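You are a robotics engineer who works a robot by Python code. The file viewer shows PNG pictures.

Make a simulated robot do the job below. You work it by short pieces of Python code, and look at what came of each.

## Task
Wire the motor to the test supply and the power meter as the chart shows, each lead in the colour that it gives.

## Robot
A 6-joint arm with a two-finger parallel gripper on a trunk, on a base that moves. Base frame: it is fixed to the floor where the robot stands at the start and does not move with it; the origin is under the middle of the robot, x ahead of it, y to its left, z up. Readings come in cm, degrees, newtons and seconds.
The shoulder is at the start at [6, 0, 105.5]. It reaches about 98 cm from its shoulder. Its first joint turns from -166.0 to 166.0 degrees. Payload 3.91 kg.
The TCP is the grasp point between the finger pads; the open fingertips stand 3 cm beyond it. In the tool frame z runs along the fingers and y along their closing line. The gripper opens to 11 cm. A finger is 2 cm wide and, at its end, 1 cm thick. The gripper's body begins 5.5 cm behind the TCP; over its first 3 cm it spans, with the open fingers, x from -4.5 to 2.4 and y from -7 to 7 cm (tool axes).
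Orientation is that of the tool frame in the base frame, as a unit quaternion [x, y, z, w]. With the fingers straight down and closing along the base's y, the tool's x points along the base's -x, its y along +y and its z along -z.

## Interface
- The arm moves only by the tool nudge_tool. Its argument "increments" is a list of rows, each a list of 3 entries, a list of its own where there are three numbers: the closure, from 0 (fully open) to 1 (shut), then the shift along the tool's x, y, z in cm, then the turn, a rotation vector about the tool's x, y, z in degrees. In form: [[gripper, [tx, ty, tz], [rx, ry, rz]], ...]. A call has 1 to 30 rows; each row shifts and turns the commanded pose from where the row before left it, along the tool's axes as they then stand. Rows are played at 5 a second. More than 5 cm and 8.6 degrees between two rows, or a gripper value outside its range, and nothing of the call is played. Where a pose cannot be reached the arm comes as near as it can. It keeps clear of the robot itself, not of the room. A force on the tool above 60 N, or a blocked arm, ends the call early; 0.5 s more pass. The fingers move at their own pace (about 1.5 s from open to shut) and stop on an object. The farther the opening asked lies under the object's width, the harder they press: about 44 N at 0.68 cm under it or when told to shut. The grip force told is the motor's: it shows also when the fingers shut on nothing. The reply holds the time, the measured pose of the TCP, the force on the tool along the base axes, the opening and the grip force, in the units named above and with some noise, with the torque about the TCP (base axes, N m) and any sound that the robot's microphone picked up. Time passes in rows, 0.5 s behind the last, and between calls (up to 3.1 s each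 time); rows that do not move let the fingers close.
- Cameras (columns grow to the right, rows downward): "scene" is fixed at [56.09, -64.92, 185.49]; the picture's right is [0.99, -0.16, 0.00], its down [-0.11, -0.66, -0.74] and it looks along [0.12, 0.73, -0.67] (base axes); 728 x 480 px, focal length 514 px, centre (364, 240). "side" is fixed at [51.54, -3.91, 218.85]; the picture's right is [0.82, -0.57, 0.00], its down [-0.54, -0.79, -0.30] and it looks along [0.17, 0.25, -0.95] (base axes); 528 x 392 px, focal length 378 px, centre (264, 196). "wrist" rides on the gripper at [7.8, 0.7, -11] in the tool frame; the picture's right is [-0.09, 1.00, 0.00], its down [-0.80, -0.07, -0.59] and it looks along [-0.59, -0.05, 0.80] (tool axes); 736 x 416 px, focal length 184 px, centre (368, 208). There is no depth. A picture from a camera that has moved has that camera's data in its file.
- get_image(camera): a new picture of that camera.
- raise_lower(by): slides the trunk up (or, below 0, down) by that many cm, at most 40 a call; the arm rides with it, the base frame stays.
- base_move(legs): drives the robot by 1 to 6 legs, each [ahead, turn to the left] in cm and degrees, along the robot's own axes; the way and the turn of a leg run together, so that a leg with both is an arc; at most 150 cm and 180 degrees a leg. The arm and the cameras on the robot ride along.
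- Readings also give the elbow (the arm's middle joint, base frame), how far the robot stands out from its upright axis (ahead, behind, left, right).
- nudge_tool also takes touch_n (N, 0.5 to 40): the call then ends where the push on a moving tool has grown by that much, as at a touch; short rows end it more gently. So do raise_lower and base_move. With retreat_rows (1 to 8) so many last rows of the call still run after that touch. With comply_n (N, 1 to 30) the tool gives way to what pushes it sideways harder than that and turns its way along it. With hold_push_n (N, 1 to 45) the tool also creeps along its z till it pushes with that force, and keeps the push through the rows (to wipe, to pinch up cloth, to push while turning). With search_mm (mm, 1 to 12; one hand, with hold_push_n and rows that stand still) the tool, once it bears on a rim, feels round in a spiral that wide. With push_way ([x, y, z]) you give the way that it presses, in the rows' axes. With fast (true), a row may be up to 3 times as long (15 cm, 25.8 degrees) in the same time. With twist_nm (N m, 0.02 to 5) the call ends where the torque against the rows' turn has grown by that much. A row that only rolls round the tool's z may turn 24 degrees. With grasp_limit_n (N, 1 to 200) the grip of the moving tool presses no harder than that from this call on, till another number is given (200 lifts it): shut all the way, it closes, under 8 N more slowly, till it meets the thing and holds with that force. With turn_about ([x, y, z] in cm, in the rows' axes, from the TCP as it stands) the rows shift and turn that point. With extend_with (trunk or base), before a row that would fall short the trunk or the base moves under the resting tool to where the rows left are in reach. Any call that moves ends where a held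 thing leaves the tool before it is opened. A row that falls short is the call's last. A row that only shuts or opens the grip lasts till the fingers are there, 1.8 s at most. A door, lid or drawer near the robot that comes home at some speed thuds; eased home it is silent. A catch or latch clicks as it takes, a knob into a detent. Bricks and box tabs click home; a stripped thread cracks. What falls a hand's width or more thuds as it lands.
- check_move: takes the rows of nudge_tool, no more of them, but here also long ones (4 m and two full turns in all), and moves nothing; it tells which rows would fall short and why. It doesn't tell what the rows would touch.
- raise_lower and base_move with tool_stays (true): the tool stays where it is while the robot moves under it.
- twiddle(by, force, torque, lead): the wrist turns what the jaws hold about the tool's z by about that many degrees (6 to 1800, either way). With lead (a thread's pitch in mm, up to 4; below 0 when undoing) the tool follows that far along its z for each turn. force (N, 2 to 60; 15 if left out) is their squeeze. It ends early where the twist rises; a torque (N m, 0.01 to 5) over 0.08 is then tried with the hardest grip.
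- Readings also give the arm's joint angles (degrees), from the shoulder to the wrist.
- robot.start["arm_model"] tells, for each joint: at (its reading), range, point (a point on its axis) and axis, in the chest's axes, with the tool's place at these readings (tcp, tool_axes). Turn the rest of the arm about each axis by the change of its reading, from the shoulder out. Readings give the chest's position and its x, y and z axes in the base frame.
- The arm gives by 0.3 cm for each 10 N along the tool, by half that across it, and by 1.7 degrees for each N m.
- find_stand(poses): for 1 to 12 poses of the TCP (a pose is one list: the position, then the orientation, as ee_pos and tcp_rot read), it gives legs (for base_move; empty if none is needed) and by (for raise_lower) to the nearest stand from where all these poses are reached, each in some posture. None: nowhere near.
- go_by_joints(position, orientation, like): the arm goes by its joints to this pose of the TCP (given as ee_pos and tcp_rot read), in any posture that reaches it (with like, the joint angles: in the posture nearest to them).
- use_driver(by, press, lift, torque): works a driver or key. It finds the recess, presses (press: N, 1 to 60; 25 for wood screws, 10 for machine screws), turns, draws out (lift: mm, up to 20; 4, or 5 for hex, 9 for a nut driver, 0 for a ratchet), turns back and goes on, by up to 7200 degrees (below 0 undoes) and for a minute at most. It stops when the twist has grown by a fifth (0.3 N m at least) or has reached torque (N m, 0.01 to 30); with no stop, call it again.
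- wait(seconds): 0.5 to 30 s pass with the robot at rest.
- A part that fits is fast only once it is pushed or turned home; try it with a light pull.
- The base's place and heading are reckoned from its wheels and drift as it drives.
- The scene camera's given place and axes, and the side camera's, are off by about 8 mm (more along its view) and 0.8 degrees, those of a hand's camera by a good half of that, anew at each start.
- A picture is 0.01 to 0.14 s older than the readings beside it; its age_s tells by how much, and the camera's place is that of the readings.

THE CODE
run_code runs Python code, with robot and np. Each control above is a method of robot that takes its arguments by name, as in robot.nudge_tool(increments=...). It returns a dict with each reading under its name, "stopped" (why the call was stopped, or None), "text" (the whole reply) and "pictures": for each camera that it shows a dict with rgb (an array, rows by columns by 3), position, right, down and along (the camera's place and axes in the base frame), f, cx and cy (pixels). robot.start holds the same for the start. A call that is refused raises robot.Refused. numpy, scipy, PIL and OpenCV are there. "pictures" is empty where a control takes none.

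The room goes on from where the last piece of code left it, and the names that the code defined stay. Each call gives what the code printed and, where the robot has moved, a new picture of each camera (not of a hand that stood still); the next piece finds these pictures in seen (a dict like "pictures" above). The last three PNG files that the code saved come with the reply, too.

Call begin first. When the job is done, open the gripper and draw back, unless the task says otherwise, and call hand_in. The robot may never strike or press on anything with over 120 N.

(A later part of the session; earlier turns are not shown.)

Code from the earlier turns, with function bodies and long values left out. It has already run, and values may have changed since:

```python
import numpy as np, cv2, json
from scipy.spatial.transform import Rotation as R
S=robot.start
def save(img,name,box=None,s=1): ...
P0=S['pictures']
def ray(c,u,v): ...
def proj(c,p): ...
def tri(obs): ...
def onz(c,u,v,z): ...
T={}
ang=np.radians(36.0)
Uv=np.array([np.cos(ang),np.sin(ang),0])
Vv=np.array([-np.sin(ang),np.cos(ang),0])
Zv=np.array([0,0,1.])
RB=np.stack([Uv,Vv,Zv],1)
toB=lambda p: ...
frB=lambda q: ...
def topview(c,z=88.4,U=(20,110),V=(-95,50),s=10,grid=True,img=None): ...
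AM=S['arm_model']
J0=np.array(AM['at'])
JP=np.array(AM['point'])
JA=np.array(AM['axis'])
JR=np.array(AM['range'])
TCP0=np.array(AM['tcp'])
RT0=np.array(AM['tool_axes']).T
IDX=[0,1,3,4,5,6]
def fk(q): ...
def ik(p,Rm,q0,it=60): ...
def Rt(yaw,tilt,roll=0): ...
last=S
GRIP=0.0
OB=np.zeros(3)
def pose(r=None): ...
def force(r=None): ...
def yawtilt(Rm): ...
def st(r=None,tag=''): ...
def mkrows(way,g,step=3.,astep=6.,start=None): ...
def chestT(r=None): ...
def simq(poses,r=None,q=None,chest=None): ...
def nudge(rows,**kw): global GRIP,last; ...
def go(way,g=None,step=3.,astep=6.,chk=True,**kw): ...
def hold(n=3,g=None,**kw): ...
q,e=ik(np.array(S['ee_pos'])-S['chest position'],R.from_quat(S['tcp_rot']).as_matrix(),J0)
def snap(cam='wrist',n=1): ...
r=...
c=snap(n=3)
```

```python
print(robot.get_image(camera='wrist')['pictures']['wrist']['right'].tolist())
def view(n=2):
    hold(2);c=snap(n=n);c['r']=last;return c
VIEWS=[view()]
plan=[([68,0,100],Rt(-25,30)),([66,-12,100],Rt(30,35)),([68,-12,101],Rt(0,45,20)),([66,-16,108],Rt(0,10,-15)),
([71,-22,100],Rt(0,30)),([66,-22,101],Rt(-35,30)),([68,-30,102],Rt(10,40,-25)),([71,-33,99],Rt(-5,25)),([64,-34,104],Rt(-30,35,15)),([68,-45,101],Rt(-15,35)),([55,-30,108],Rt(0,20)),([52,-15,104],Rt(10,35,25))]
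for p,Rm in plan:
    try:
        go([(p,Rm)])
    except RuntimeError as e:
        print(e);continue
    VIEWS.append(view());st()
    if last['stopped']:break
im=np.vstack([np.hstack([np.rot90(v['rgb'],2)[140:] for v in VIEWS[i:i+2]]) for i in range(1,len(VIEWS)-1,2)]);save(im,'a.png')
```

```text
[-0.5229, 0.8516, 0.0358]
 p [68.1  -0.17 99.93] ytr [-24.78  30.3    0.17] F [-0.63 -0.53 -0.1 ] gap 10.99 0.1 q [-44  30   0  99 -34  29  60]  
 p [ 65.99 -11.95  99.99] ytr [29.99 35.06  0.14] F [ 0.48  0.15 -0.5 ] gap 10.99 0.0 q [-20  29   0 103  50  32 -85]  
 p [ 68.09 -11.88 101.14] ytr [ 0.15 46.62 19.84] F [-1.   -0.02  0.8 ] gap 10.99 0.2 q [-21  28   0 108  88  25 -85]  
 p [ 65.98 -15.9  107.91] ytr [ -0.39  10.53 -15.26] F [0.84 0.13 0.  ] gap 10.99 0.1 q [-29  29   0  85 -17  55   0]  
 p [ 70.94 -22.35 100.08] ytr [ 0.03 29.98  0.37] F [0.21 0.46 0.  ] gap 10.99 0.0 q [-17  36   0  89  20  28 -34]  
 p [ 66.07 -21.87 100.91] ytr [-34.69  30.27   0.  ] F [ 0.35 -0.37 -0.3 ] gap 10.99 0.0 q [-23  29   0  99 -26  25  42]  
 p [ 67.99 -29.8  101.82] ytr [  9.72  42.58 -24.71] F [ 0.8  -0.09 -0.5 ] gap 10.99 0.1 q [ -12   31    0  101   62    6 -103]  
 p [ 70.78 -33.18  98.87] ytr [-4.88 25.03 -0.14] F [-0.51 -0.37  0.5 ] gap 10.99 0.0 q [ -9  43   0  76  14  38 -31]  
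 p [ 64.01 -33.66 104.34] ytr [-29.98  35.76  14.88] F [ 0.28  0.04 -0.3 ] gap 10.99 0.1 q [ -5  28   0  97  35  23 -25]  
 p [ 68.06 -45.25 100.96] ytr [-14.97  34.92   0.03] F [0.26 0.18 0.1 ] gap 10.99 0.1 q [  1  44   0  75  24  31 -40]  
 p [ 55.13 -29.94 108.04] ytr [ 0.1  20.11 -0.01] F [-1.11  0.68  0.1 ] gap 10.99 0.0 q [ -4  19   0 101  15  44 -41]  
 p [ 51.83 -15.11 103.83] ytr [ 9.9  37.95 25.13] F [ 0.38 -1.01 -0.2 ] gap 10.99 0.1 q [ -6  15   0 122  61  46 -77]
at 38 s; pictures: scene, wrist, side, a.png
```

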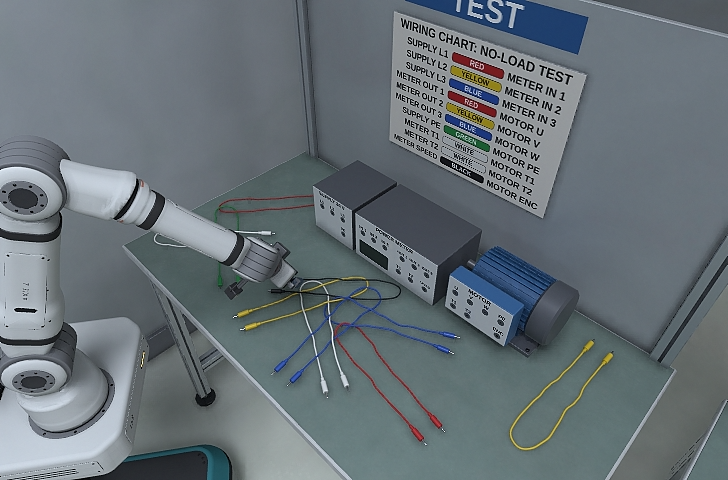

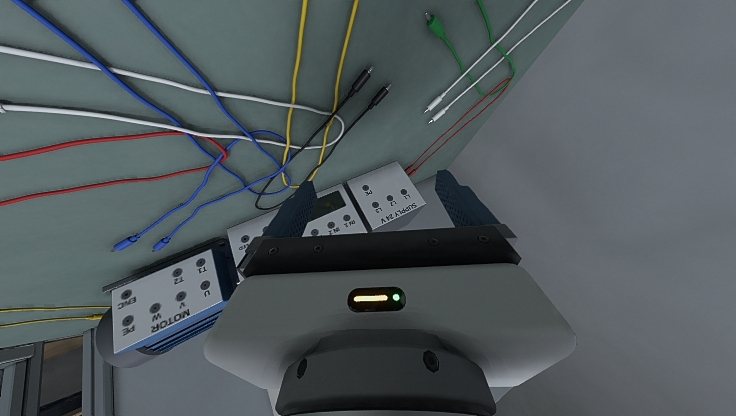

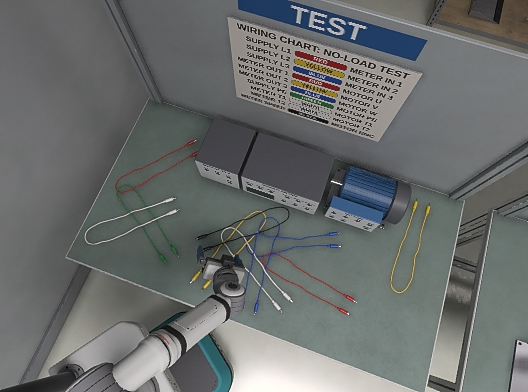

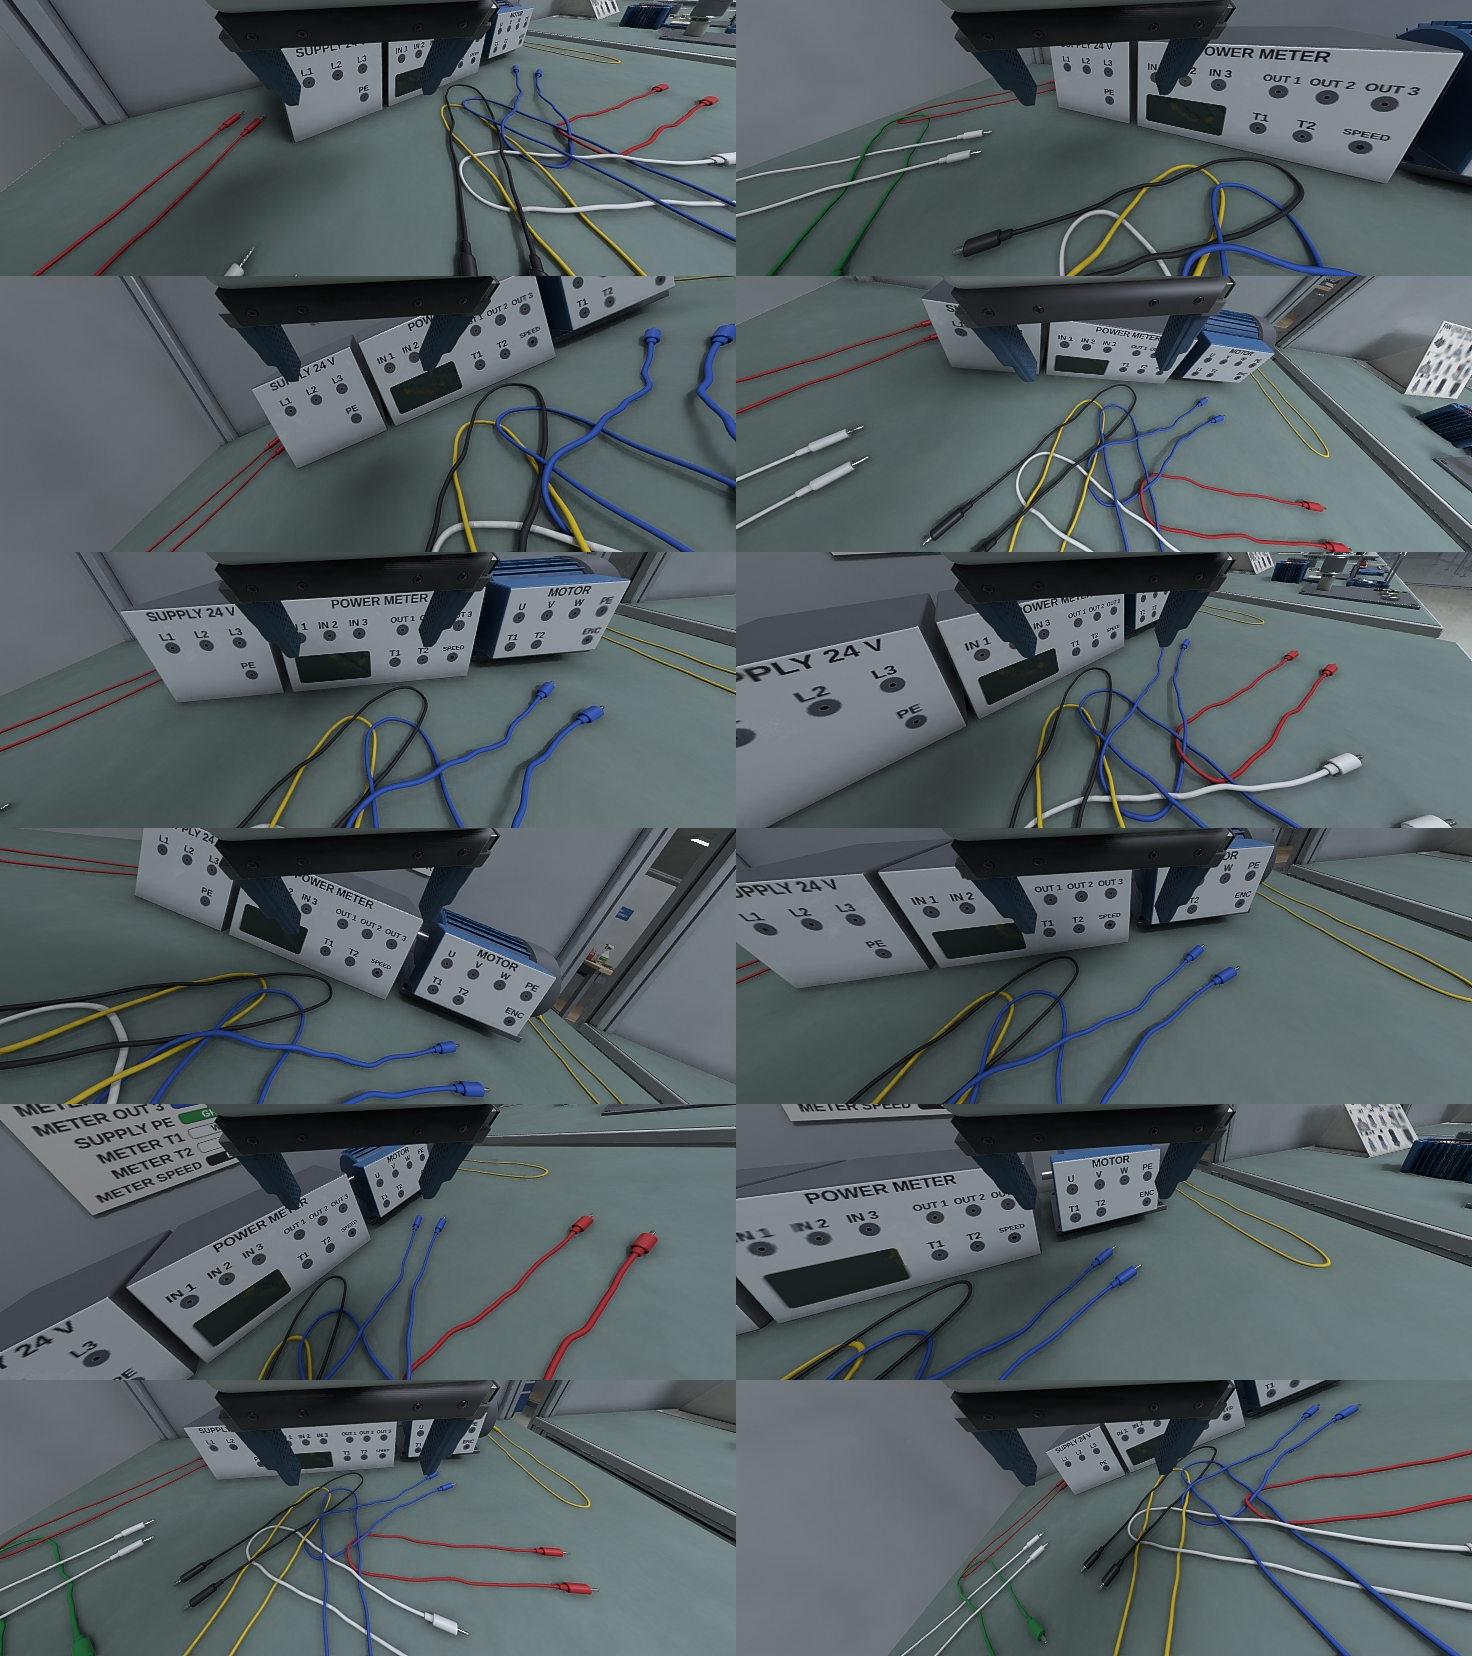

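```python
from scipy.optimize import least_squares
# camera structs in bench axes: dict(o,R(cols right,down,along),f,cx,cy,k1)
def rawcam(c):
    M=np.stack([c['right'],c['down'],c['along']],1);u,_,vt=np.linalg.svd(M)
    return dict(o=RB.T@(np.array(c['position'])-OB),R=RB.T@(u@vt),f=c['f'],cx=c['cx'],cy=c['cy'],k=0.,rgb=c.get('rgb'))
def adj(C,x):
    D=dict(C);D['o']=C['o']+C['R']@x[:3];D['R']=C['R']@R.from_rotvec(np.radians(x[3:6])).as_matrix()
    if len(x)>6: D['f']=C['f']+x[6];D['k']=x[7]
    return D
def pj(C,P):
    d=(np.asarray(P,float)-C['o'])@C['R'];z=np.maximum(d[...,2:],1e-3);n=d[...,:2]/z
    n=n*(1+C['k']*np.minimum((n**2).sum(-1,keepdims=True),8))
    return n*C['f']+[C['cx']-.5,C['cy']-.5]
def ry(C,u,v):
    n0=np.array([u-C['cx']+.5,v-C['cy']+.5])/C['f'];n=n0.copy()
    for _ in range(8):n=n0/(1+C['k']*(n@n))
    d=C['R']@np.r_[n,1];return C['o'],d/np.linalg.norm(d)
def onpl(C,u,v,ax,val):
    o,d=ry(C,u,v);return o+d*(val-o[ax])/d[ax]
def rect(C,org,e1,e2,w,h,s,img=None):
    "image of plane: org at the centre, e1 to the right, e2 up; w,h cm; s px/cm"
    a=(np.arange(int(round(w*s)))-(int(round(w*s))-1)/2)/s;b=-(np.arange(int(round(h*s)))-(int(round(h*s))-1)/2)/s
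    A,B=np.meshgrid(a,b);P=np.asarray(org,float)+A[...,None]*np.asarray(e1,float)+B[...,None]*np.asarray(e2,float)
    q=pj(C,P).astype(np.float32)
    return cv2.remap(C['rgb'] if img is None else img,q[...,0],q[...,1],cv2.INTER_CUBIC),P
ims=[rect(rawcam(VIEWS[i]),[78.3,-27,95],[0,-1,0],[0,0,1],70,16,20)[0] for i in [0,2,5,7,10]]+[rect(rawcam(P0['scene']),[78.3,-27,95],[0,-1,0],[0,0,1],70,16,20)[0]]
save(np.vstack(ims[:]),'a.png')
# nominal hand-eye
for v in VIEWS[:4]:
    C=rawcam(v);p,Rm=pose(v['r']);print(Rm.T@(C['o']-p),R.from_matrix(Rm.T@C['R']).as_rotvec()*180/np.pi)
```

```text
[  7.79   0.65 -11.04] [-27.76 -29.97  91.47]
[  7.61   0.7  -11.03] [-27.55 -30.15  91.43]
[  7.61   0.82 -10.99] [-27.45 -30.16  91.52]
[  7.8    0.56 -10.88] [-27.54 -30.11  91.57]
at 38 s; pictures: a.png
```

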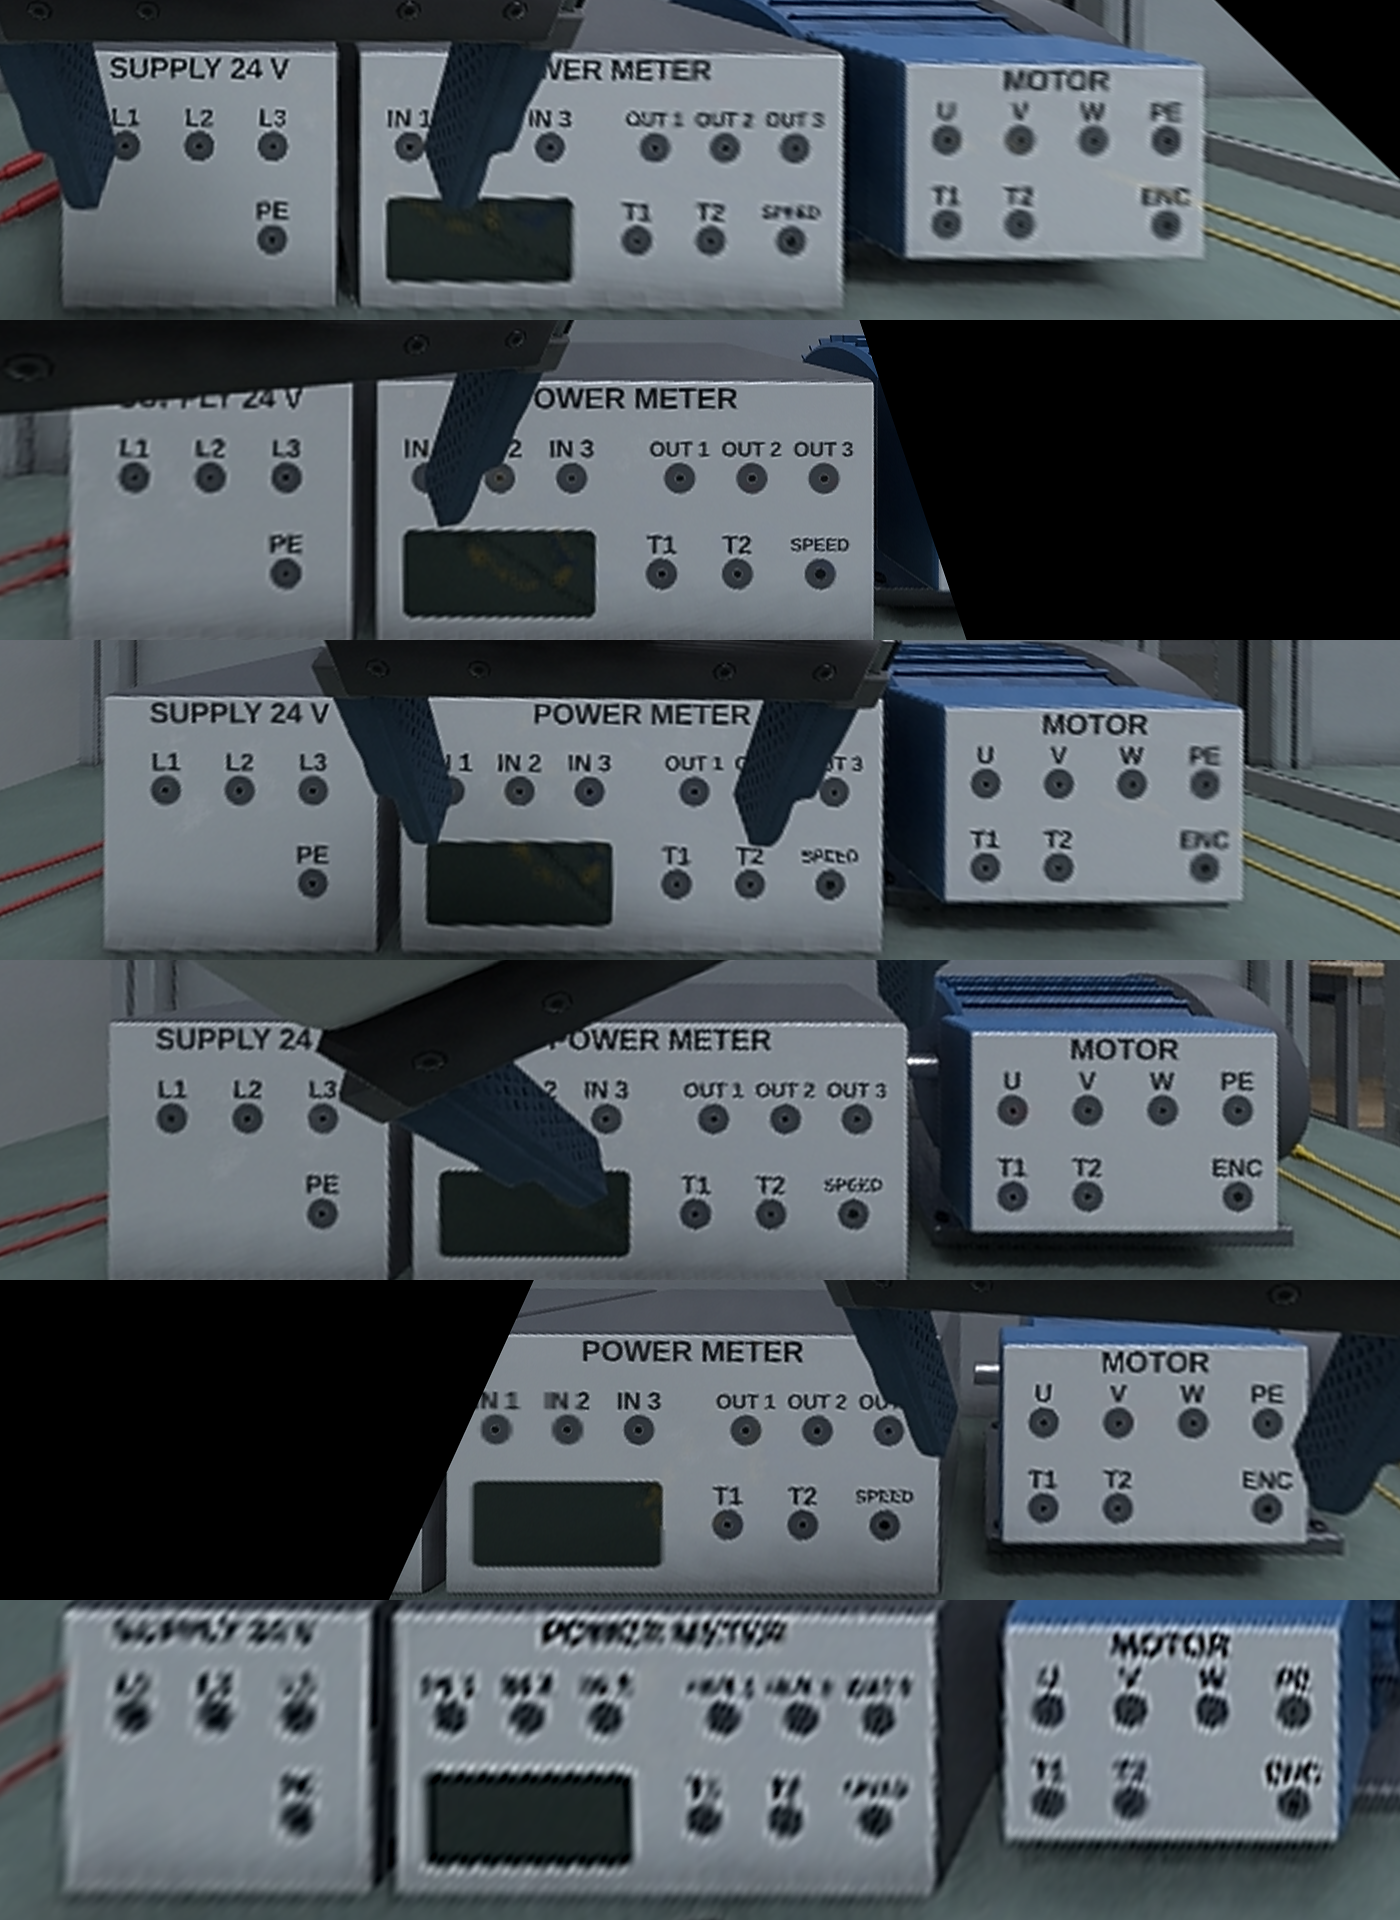

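```python
NAMES=['L1','L2','L3','SPE','IN1','IN2','IN3','OUT1','OUT2','OUT3','MT1','MT2','SPEED','U','V','W','PE','T1','T2','ENC']
man={0:{'L1':(126,146),'L2':(199,146),'L3':(272,146),'SPE':(271,240),'IN1':(409,147),'IN3':(549,148),'OUT1':(654,148),'OUT2':(724,148),'OUT3':(794,148),'MT1':(636,241),'MT2':(710,241),'SPEED':(790,241),'U':(946,140),'V':(1019,140),'W':(1094,140),'PE':(1166,140),'T1':(946,224),'T2':(1019,224),'ENC':(1166,225)},
2:{'L1':(134,477),'L2':(210,477),'L3':(286,477),'SPE':(286,573),'IN2':(499,478),'IN3':(571,478),'OUT1':(679,478),'OUT2':(751,478),'OUT3':(823,478),'MT1':(661,574),'MT2':(737,574),'SPEED':(820,574)},
5:{'L1':(165,790),'L2':(239,790),'L3':(312,790),'SPE':(312,883),'IN2':(519,791),'IN3':(589,791),'OUT1':(694,791),'MT1':(676,884),'MT2':(749,884),'SPEED':(829,884),'U':(985,783),'V':(1058,783),'W':(1131,784),'PE':(1205,784),'T1':(985,867),'T2':(1058,867),'ENC':(1204,868)},
7:{'L1':(171,1118),'L2':(247,1118),'L3':(323,1118),'SPE':(322,1213),'IN3':(606,1118),'OUT1':(713,1118),'OUT2':(785,1118),'OUT3':(856,1118),'MT1':(695,1214),'MT2':(771,1214),'SPEED':(852,1214),'U':(1012,1110),'V':(1087,1110),'W':(1162,1110),'PE':(1237,1110),'T1':(1012,1196),'T2':(1087,1196),'ENC':(1237,1197)},
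10:{'IN1':(495,1429),'IN2':(567,1429),'IN3':(638,1429),'OUT1':(745,1430),'OUT2':(817,1430),'OUT3':(888,1430),'MT1':(727,1525),'MT2':(802,1525),'SPEED':(884,1525),'U':(1043,1423),'V':(1118,1423),'W':(1193,1423),'PE':(1267,1423),'T1':(1043,1508),'T2':(1117,1508),'ENC':(1267,1508)}}
RC=[rawcam(v) for v in VIEWS]
obs=[]
for j,i in enumerate([0,2,5,7,10]):
    for n,(x,y) in man[i].items():
        P=[78.3,-27-(x-699.5)/20,95-(y-320*j-159.5)/20];obs.append((i,NAMES.index(n),pj(RC[i],P)))
def BA(obs,cams,X0,h0,intr=False):
    vi=np.array([o[0] for o in obs]);si=np.array([o[1] for o in obs]);uv=np.array([o[2] for o in obs])
    def res(x):
        h=x[:8].copy()
        if not intr:h[6:]=0
        X=x[8:].reshape(-1,3);out=np.zeros((len(obs),2))
        for i in set(vi):
            m=vi==i;out[m]=pj(adj(cams[i],h),X[si[m]])-uv[m]
        return np.r_[out.ravel(),x[:3]*.1,x[3:6]*.1,x[6]*.01,x[7]]
    s=least_squares(res,np.r_[h0,X0.ravel()],loss='soft_l1',f_scale=.3)
    e=s.fun[:-8].reshape(-1,2)
    return s.x[:8],s.x[8:].reshape(-1,3),e,vi
X0=np.tile([81.,-27,95],(20,1))
for i,k,uv in obs:X0[k]=onpl(RC[i],*uv,0,81)
HE,X,e,vi=BA(obs,RC,X0,np.zeros(8));print(HE,np.sqrt((e**2).mean()));print(X)
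def disc(C,P,nrm=None,s=30,srch=.5):
    "centre of the dark ring near P, on the panel plane"
    im,PP=rect(C,P,[0,-1,0],[0,0,1],2.2+2*srch,2.2+2*srch,s)
    g=im.astype(np.float32).mean(2)
    n=int(round(2.2*s));a=(np.arange(n)-(n-1)/2)/s;rr=np.hypot(*np.meshgrid(a,a))
    t=(1/(1+np.exp(-(rr-.85)/.05))).astype(np.float32);m=((rr<1.08)&(rr>.4)).astype(np.float32)
    cc=cv2.matchTemplate(g,t,cv2.TM_CCOEFF_NORMED,mask=m);cc=np.nan_to_num(cc,nan=-1,posinf=-1,neginf=-1)
    y,x=np.unravel_index(cc.argmax(),cc.shape)
    if min(x,y)<1 or x>cc.shape[1]-2 or y>cc.shape[0]-2:return None,0
    dx=.5*(cc[y,x-1]-cc[y,x+1])/(cc[y,x-1]-2*cc[y,x]+cc[y,x+1]-1e-9);dy=.5*(cc[y-1,x]-cc[y+1,x])/(cc[y-1,x]-2*cc[y,x]+cc[y+1,x]-1e-9)
    Q=np.array(P)+np.array([0,-(x+dx-(cc.shape[1]-1)/2),-(y+dy-(cc.shape[0]-1)/2)])/s
    return Q,cc[y,x]
def detect(C,X,thr=.9,srch=.5):
    out=[]
    for k in range(len(X)):
        uv=pj(C,X[k])
        if not(12<uv[0]<C['rgb'].shape[1]-12 and 12<uv[1]<C['rgb'].shape[0]-12):continue
        Q,sc=disc(C,X[k],srch=srch)
        if Q is not None and sc>thr:out.append((k,pj(C,Q),sc))
    return out
for it in range(2):
    obs=[]
    for i,C in enumerate(RC):
        d=detect(adj(C,np.r_[HE[:6],0,0]),X);obs+=[(i,k,uv) for k,uv,sc in d]
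    HE,X,e,vi=BA(obs,RC,X,HE);print(len(obs),HE,np.sqrt((e**2).mean()))
for i in set(vi):print(i,(vi==i).sum(),e[vi==i].mean(0),e[vi==i].std(0))
print(X)
H2,X2,e2,_=BA(obs,RC,X,HE,True);print(H2,H2[7],np.sqrt((e2**2).mean()))
```

```text
[-0.49 -0.08 -1.29 -0.22 -0.37 -0.1   0.   -0.  ] 0.1968863248781654
[[ 79.85   2.    94.5 ]
 [ 79.92  -2.12  94.47]
 [ 79.97  -6.27  94.46]
 [ 80.    -6.25  89.13]
 [ 79.86 -14.04  94.53]
 [ 79.84 -18.08  94.54]
 [ 79.84 -22.05  94.51]
 [ 79.86 -28.03  94.5 ]
 [ 79.91 -32.05  94.49]
 [ 79.9  -36.05  94.5 ]
 [ 79.89 -27.05  89.16]
 [ 79.88 -31.26  89.17]
 [ 79.89 -35.85  89.17]
 [ 79.87 -44.8   94.95]
 [ 79.89 -49.03  94.95]
 [ 79.82 -53.2   94.97]
 [ 79.83 -57.44  94.98]
 [ 79.88 -44.81  90.14]
 [ 79.86 -49.    90.15]
 [ 79.86 -57.46  90.12]]
199 [-0.42 -0.15 -1.22 -0.11 -0.43 -0.12  0.   -0.  ] 0.2941969696323752
199 [-0.42 -0.15 -1.22 -0.11 -0.43 -0.12 -0.   -0.  ] 0.29427717309287654
0 17 [0.12 0.09] [0.07 0.08]
1 15 [-0.08 -0.41] [0.19 0.12]
2 11 [-0.09 -0.35] [0.08 0.1 ]
3 18 [0.28 0.34] [0.18 0.24]
4 14 [0.14 0.06] [0.11 0.05]
5 17 [-0.21  0.28] [0.13 0.16]
6 14 [-0.23  0.03] [0.43 0.22]
7 18 [0.08 0.33] [0.1  0.15]
8 16 [-0.19 -0.47] [0.39 0.07]
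9 16 [ 0.31 -0.12] [0.32 0.22]
10 16 [-0.04 -0.11] [0.26 0.07]
11 13 [-0.04  0.18] [0.11 0.07]
12 14 [-0.24 -0.09] [0.07 0.08]
[[ 80.07   2.13  94.32]
 [ 80.09  -2.01  94.29]
 [ 80.07  -6.24  94.31]
 [ 80.06  -6.23  89.  ]
 [ 79.95 -14.07  94.38]
 [ 79.9  -18.07  94.4 ]
 [ 79.9  -22.05  94.37]
 [ 79.89 -28.03  94.37]
 [ 79.88 -32.04  94.37]
 [ 79.88 -36.04  94.36]
 [ 79.9  -27.04  89.06]
 [ 79.88 -31.24  89.07]
 [ 79.88 -35.85  89.06]
 [ 79.84 -44.77  94.85]
 [ 79.84 -48.98  94.85]
 [ 79.82 -53.18  94.86]
 [ 79.8  -57.38  94.86]
 [ 79.85 -44.77  90.04]
 [ 79.83 -48.96  90.05]
 [ 79.8  -57.38  90.05]]
[-0.41 -0.16 -1.26 -0.12 -0.45 -0.12  0.13  0.  ] 0.0005457117578252584 0.29444199297932494
at 38 s; pictures: none, as the robot has not moved
```

```python
NH=[]
for v in VIEWS:
    C=rawcam(v);p,Rm=pose(v['r']);NH.append(np.r_[Rm.T@(C['o']-p),R.from_matrix(Rm.T@C['R']).as_rotvec()])
NH=np.array(NH);nh=NH.mean(0);print(nh,NH.std(0)*[1,1,1,57,57,57])
def camfromtool(p,Rm,rgb=None):
    return dict(o=p+Rm@nh[:3],R=Rm@R.from_rotvec(nh[3:]).as_matrix(),f=184.1,cx=368.,cy=208.,k=0.,rgb=rgb)
def fkpose(r):
    c,Rc=chestT(r);p,Rm,_,_=fk(np.array(r['joint angles']));return RB.T@(Rc@p+c-OB),RB.T@Rc@Rm
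for nm,fn in [('tcp',pose),('fk',fkpose)]:
    cams=[camfromtool(*fn(v['r']),v['rgb']) for v in VIEWS]
    h,XX,ee,_=BA(obs,cams,X,HE);print(nm,h,np.sqrt((ee**2).mean()),XX[[0,7,19]].ravel())
for v in VIEWS:
    p,Rm=pose(v['r']);p2,R2=fkpose(v['r']);C=rawcam(v);R3=C['R']@R.from_rotvec(nh[3:]).as_matrix().T;p3=C['o']-R3@nh[:3]
    print(p,p2-p,p3-p,np.degrees(R.from_matrix(R2@Rm.T).as_rotvec()),np.degrees(R.from_matrix(R3@Rm.T).as_rotvec()),v['r']['chest position'])
def mark(C,pts,box,s,cols=None,rot=False):
    im=cv2.resize(C['rgb'][box[1]:box[3],box[0]:box[2]],None,fx=s,fy=s,interpolation=cv2.INTER_CUBIC)
    for i,P in enumerate(pts):
        q=(pj(C,P)-box[:2]+.5)*s-.5
        cv2.circle(im,(int(round(q[0])),int(round(q[1]))),2,(255,0,255) if cols is None else cols[i],-1)
    return np.rot90(im,2).copy() if rot else im
pts=[[x,y,z] for x in(-1,1) for y in(-6.5,-5.5,5.5,6.5) for z in (3,)]+[[x,y,z] for x in(-1,1) for y in(-5.5,5.5) for z in (0,-3)]
Cn=camfromtool(np.zeros(3),np.eye(3),np.clip(VIEWS[1]['rgb']*1.6,0,255).astype(np.uint8))
save(np.vstack([mark(Cn,pts,(250,155,510,245),5.5),mark(adj(Cn,HE),pts,(250,155,510,245),5.5)]),'a.png')
```

```text
[  7.73   0.7  -10.99  -0.48  -0.53   1.6 ] [0.12 0.08 0.06 0.08 0.07 0.07]
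tcp [-0.44  0.03 -1.24 -0.12 -0.46 -0.18 -0.    0.  ] 0.42116751880321923 [ 80.06   2.09  94.5   79.94 -28.1   94.57  79.74 -57.32  90.38]
fk [-0.55  0.07 -1.21 -0.22 -0.35 -0.07  0.    0.  ] 0.287185411002154 [ 80.18   2.11  94.56  80.05 -28.12  94.56  80.01 -57.5   90.17]
[ 69.72  -6.03 101.99] [-0.01  0.01  0.02] [-0.07 -0.01  0.03] [0.18 0.   0.06] [ 0.12 -0.04  0.17] [0.06, 0.1, 105.48]
[68.1  -0.17 99.93] [ 0.1  0.1 -0. ] [ 0.07 -0.04  0.11] [0.03 0.09 0.01] [-0.08  0.02  0.03] [0.05, 0.1, 105.48]
[ 65.99 -11.95  99.99] [0.07 0.03 0.03] [0.03 0.12 0.06] [-0.07 -0.   -0.15] [-0.08  0.01 -0.08] [0.06, 0.09, 105.48]
[ 68.09 -11.88 101.14] [ 0.04  0.07 -0.09] [ 0.02 -0.1  -0.18] [-0.04  0.02  0.14] [ 0.03  0.04 -0.02] [0.06, 0.1, 105.48]
[ 65.98 -15.9  107.91] [ 0.04 -0.03  0.01] [ 0.05 -0.05 -0.03] [ 0.12  0.03 -0.12] [ 0.04  0.07 -0.04] [0.06, 0.1, 105.48]
[ 70.94 -22.35 100.08] [ 0.09  0.12 -0.05] [ 0.03  0.12 -0.08] [0.08 0.1  0.01] [ 0.03  0.02 -0.01] [0.06, 0.1, 105.48]
[ 66.07 -21.87 100.91] [-0.04  0.1  -0.  ] [-0.23  0.11  0.01] [-0.    0.04  0.01] [-0.05 -0.06  0.  ] [0.06, 0.1, 105.48]
[ 67.99 -29.8  101.82] [-0.05 -0.03 -0.01] [-0.09  0.02 -0.03] [0.02 0.16 0.03] [-0.07  0.08  0.06] [0.06, 0.1, 105.48]
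[ 70.78 -33.18  98.87] [ 0.12  0.07 -0.06] [0.22 0.05 0.04] [-0.01  0.12 -0.01] [-0.08  0.02  0.02] [0.07, 0.09, 105.48]
[ 64.01 -33.66 104.34] [ 0.07 -0.01  0.07] [ 0.03 -0.15  0.02] [ 0.15 -0.07 -0.06] [ 0.1  -0.1  -0.12] [0.05, 0.1, 105.48]
[ 68.06 -45.25 100.96] [ 0.04  0.01 -0.15] [-0.09 -0.04 -0.04] [ 0.04 -0.01  0.04] [ 0.08 -0.06  0.07] [0.07, 0.09, 105.48]
[ 55.13 -29.94 108.04] [-0.05  0.04 -0.04] [-0.1   0.07 -0.06] [ 0.    0.1  -0.14] [-0.11  0.   -0.15] [0.06, 0.09, 105.48]
[ 51.83 -15.11 103.83] [0.05 0.   0.01] [-0.01 -0.01  0.07] [-0.    0.04 -0.07] [-0.07 -0.02  0.03] [0.05, 0.09, 105.48]
at 38 s; pictures: a.png
```

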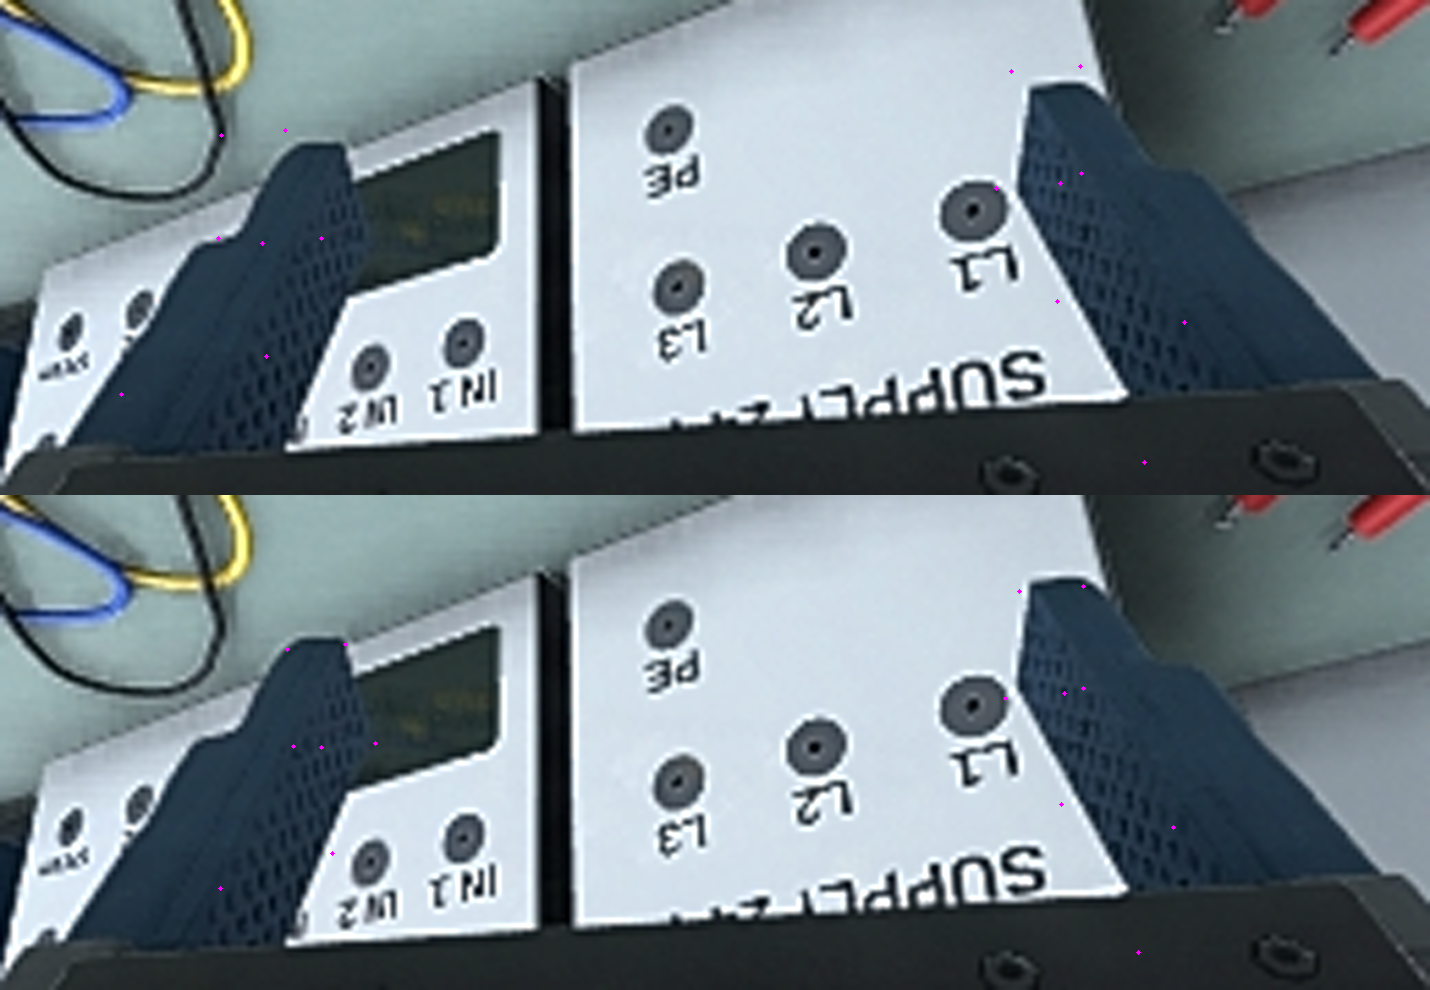

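```python
def bestpose(c):
    p1,R1=pose(c['r']);p2,R2=fkpose(c['r']);C=rawcam(c);R3=C['R']@R.from_rotvec(nh[3:]).as_matrix().T;p3=C['o']-R3@nh[:3]
    return (p1+p2+p3)/3,R.from_matrix([R1,R2,R3]).mean().as_matrix()
cams=[camfromtool(*bestpose(v),v['rgb']) for v in VIEWS]
vi=np.array([o[0] for o in obs]);si=np.array([o[1] for o in obs]);uv=np.array([o[2] for o in obs])
def res(x):
    h=np.r_[x[:6]];XX=x[6:66].reshape(-1,3);d=x[66:].reshape(-1,6);out=np.zeros((len(obs),2))
    for i in range(len(cams)):
        m=vi==i;out[m]=pj(adj(adj(cams[i],d[i]),h),XX[si[m]])-uv[m]
    return np.r_[out.ravel()/.07,d.ravel()/.05,x[:6]/1.]
s=least_squares(res,np.r_[HE[:6],X.ravel(),np.zeros(6*len(cams))],loss='soft_l1',f_scale=2)
HE=s.x[:6];X=s.x[6:66].reshape(-1,3);print(HE,np.std(s.fun[:2*len(obs)])*.07,s.x[66:].reshape(-1,6).std(0))
cov=np.linalg.inv(s.jac.T@s.jac);print(np.sqrt(np.diag(cov))[:9])
for n,x in zip(NAMES,X):print(n,x)
def wcam(c):
    return adj(camfromtool(*bestpose(c),c['rgb']),HE)
CT=adj(camfromtool(np.zeros(3),np.eye(3)),HE);print(CT['o'])
PV=[]
for p,Rm in [([62,8,104],Rt(-45,10)),([58,14,94],Rt(-45,0)),([64,12,93],Rt(-5,0)),([60,8,93],Rt(-90,0))]:
    go([(p,Rm)]);PV.append(view(3));st()
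save(np.vstack([np.rot90(v['rgb'],2)[180:] for v in PV]),'a.png',None,1.9)
```

```text
[-0.43 -0.01 -1.2  -0.09 -0.45 -0.11] 0.024683936055728058 [0.01 0.02 0.02 0.01 0.02 0.02]
[0.04 0.06 0.05 0.04 0.05 0.05 0.06 0.05 0.07]
L1 [80.15  2.13 94.44]
L2 [80.13 -2.09 94.43]
L3 [80.11 -6.28 94.44]
SPE [80.11 -6.28 89.13]
IN1 [ 80.08 -14.08  94.44]
IN2 [ 80.06 -18.08  94.45]
IN3 [ 80.03 -22.08  94.45]
OUT1 [ 80.   -28.07  94.45]
OUT2 [ 79.98 -32.08  94.45]
OUT3 [ 79.97 -36.08  94.45]
MT1 [ 80.01 -27.08  89.14]
MT2 [ 79.98 -31.28  89.15]
SPEED [ 79.97 -35.89  89.15]
U [ 79.92 -44.79  94.96]
V [ 79.91 -48.99  94.97]
W [ 79.89 -53.2   94.97]
PE [ 79.87 -57.4   94.97]
T1 [ 79.93 -44.79  90.15]
T2 [ 79.91 -48.99  90.15]
ENC [ 79.87 -57.4   90.16]
[  8.48   0.34 -11.94]
 p [ 62.12   8.12 103.85] ytr [-44.64  10.36  -0.02] F [ 0.09 -0.56  0.7 ] gap 10.99 0.1 q [-51  28   0  91 -11  56  65]  
 p [57.93 14.09 94.16] ytr [-45.18  -0.1   -0.24] F [ 0.02 -0.14  0.2 ] gap 10.99 0.0 q [-54  34   0  97   0  49  64]  
 p [64.08 11.83 92.97] ytr [-5.15 -0.21  0.53] F [-0.4   0.29  0.1 ] gap 10.99 0.0 q [-50  42   0  86   0  53  19]  
 p [59.96  8.13 92.92] ytr [-89.75   0.1    0.05] F [ 0.44 -0.07  1.1 ] gap 10.99 0.1 q [-48  36   0  96   0  48 102]
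at 49 s; pictures: scene, wrist, side, a.png
```

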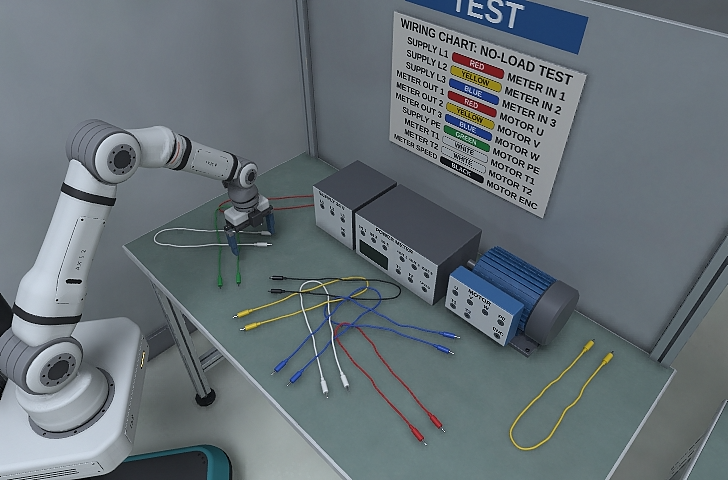

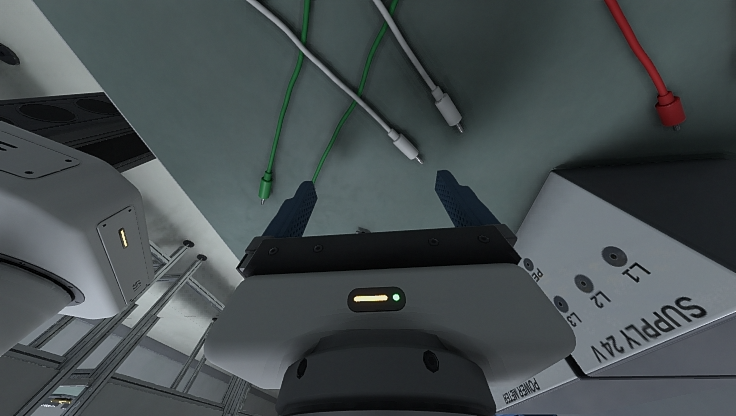

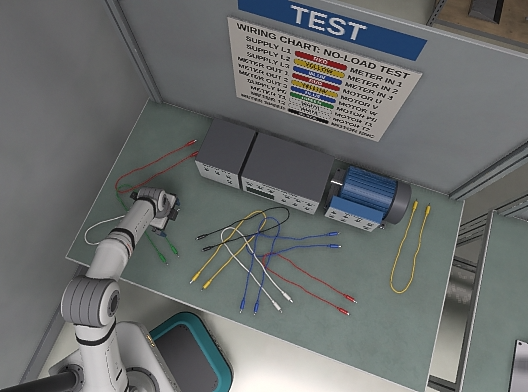

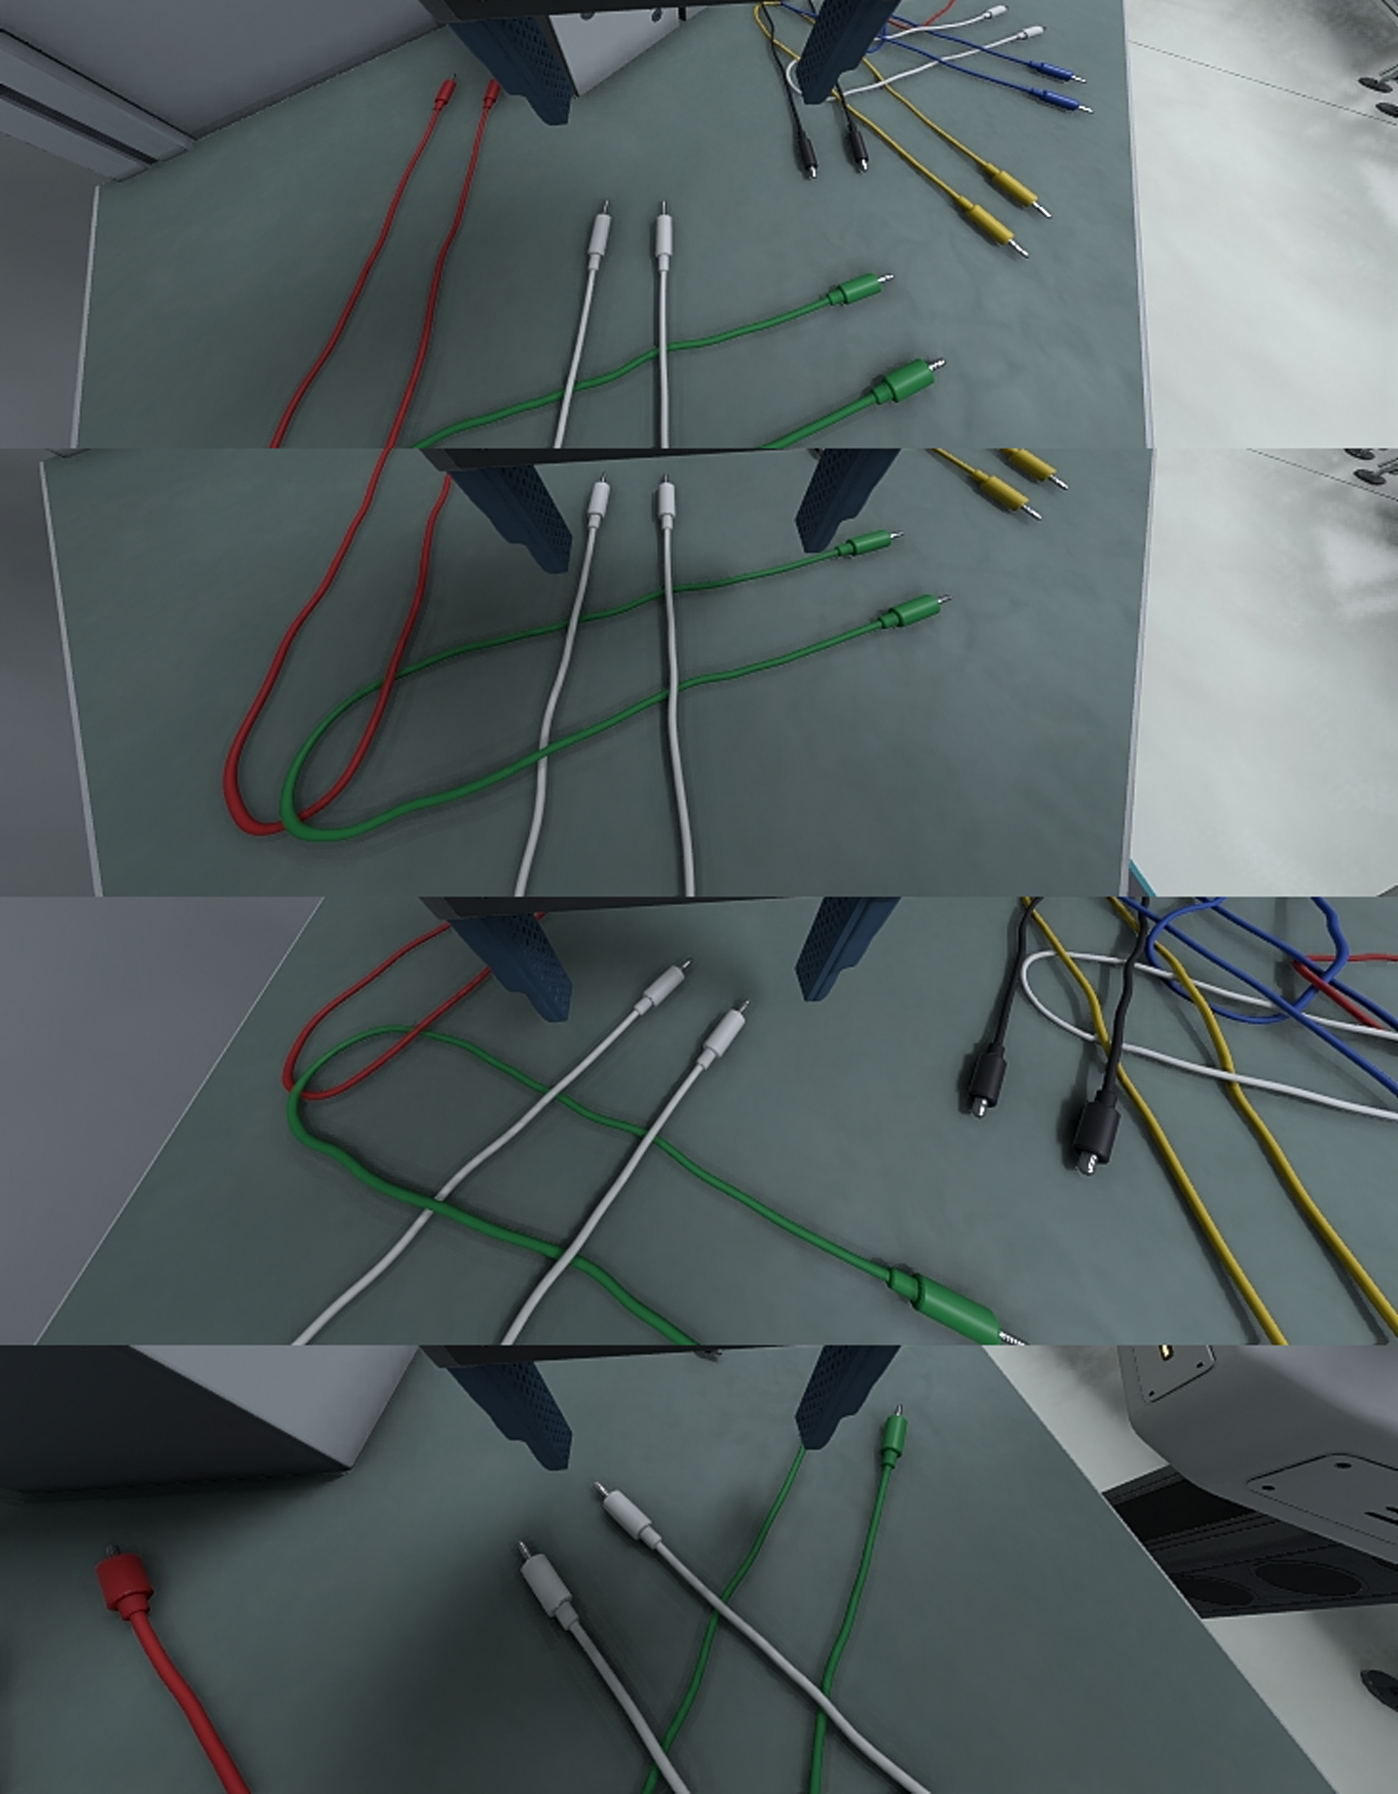

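```python
WC=[wcam(v) for v in PV]
def tr3(ob):
    A=np.zeros((3,3));b=np.zeros(3)
    for C,u,v in ob:
        o,d=ry(C,u,v);M=np.eye(3)-np.outer(d,d);A+=M;b+=M@o
    p=np.linalg.solve(A,b);return p,np.array([pj(C,p)-[u,v] for C,u,v in ob]).ravel()
def un(i,x,y):
    y=y-i*236*1.9
    return (WC[i],735-((x+.5)/1.9-.5),415-(180+(y+.5)/1.9-.5))
print(tr3([un(0,663,202),un(1,667,472),un(2,748,1000),un(3,597,1483)]))
print(tr3([un(0,607,202),un(1,603,471),un(2,691,959),un(3,521,1543)]))
def grid(im,s,step=1,col=(255,255,0)):
    im=im.copy();h,w=im.shape[:2];ov=im.copy()
    for k in range(-40,41):
        x=int(round((w-1)/2+k*step*s));y=int(round((h-1)/2+k*step*s))
        c=(255,0,255) if k==0 else col
        cv2.line(ov,(x,0),(x,h),c,1);cv2.line(ov,(0,y),(w,y),c,1)
    return cv2.addWeighted(im,.75,ov,.25,0)
p=tr3([un(0,663,202),un(1,667,472),un(2,748,1000),un(3,597,1483)])[0]
d=np.array([np.cos(-np.pi/4),np.sin(-np.pi/4),0]);n=np.cross(Zv,d)
save(np.hstack([grid(rect(C,p-3*d,-n,d,4.5,9,80)[0],80) for C in WC]),'a.png')
```

```text
(array([65.23,  8.22, 85.95]), array([-0.79,  0.44,  0.28, -0.36,  0.79,  0.66, -0.41,  0.08]))
(array([68.84, 11.18, 85.96]), array([ 0.05,  0.73, -1.05, -0.5 ,  1.11,  0.48, -0.23, -0.01]))
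at 49 s; pictures: a.png
```

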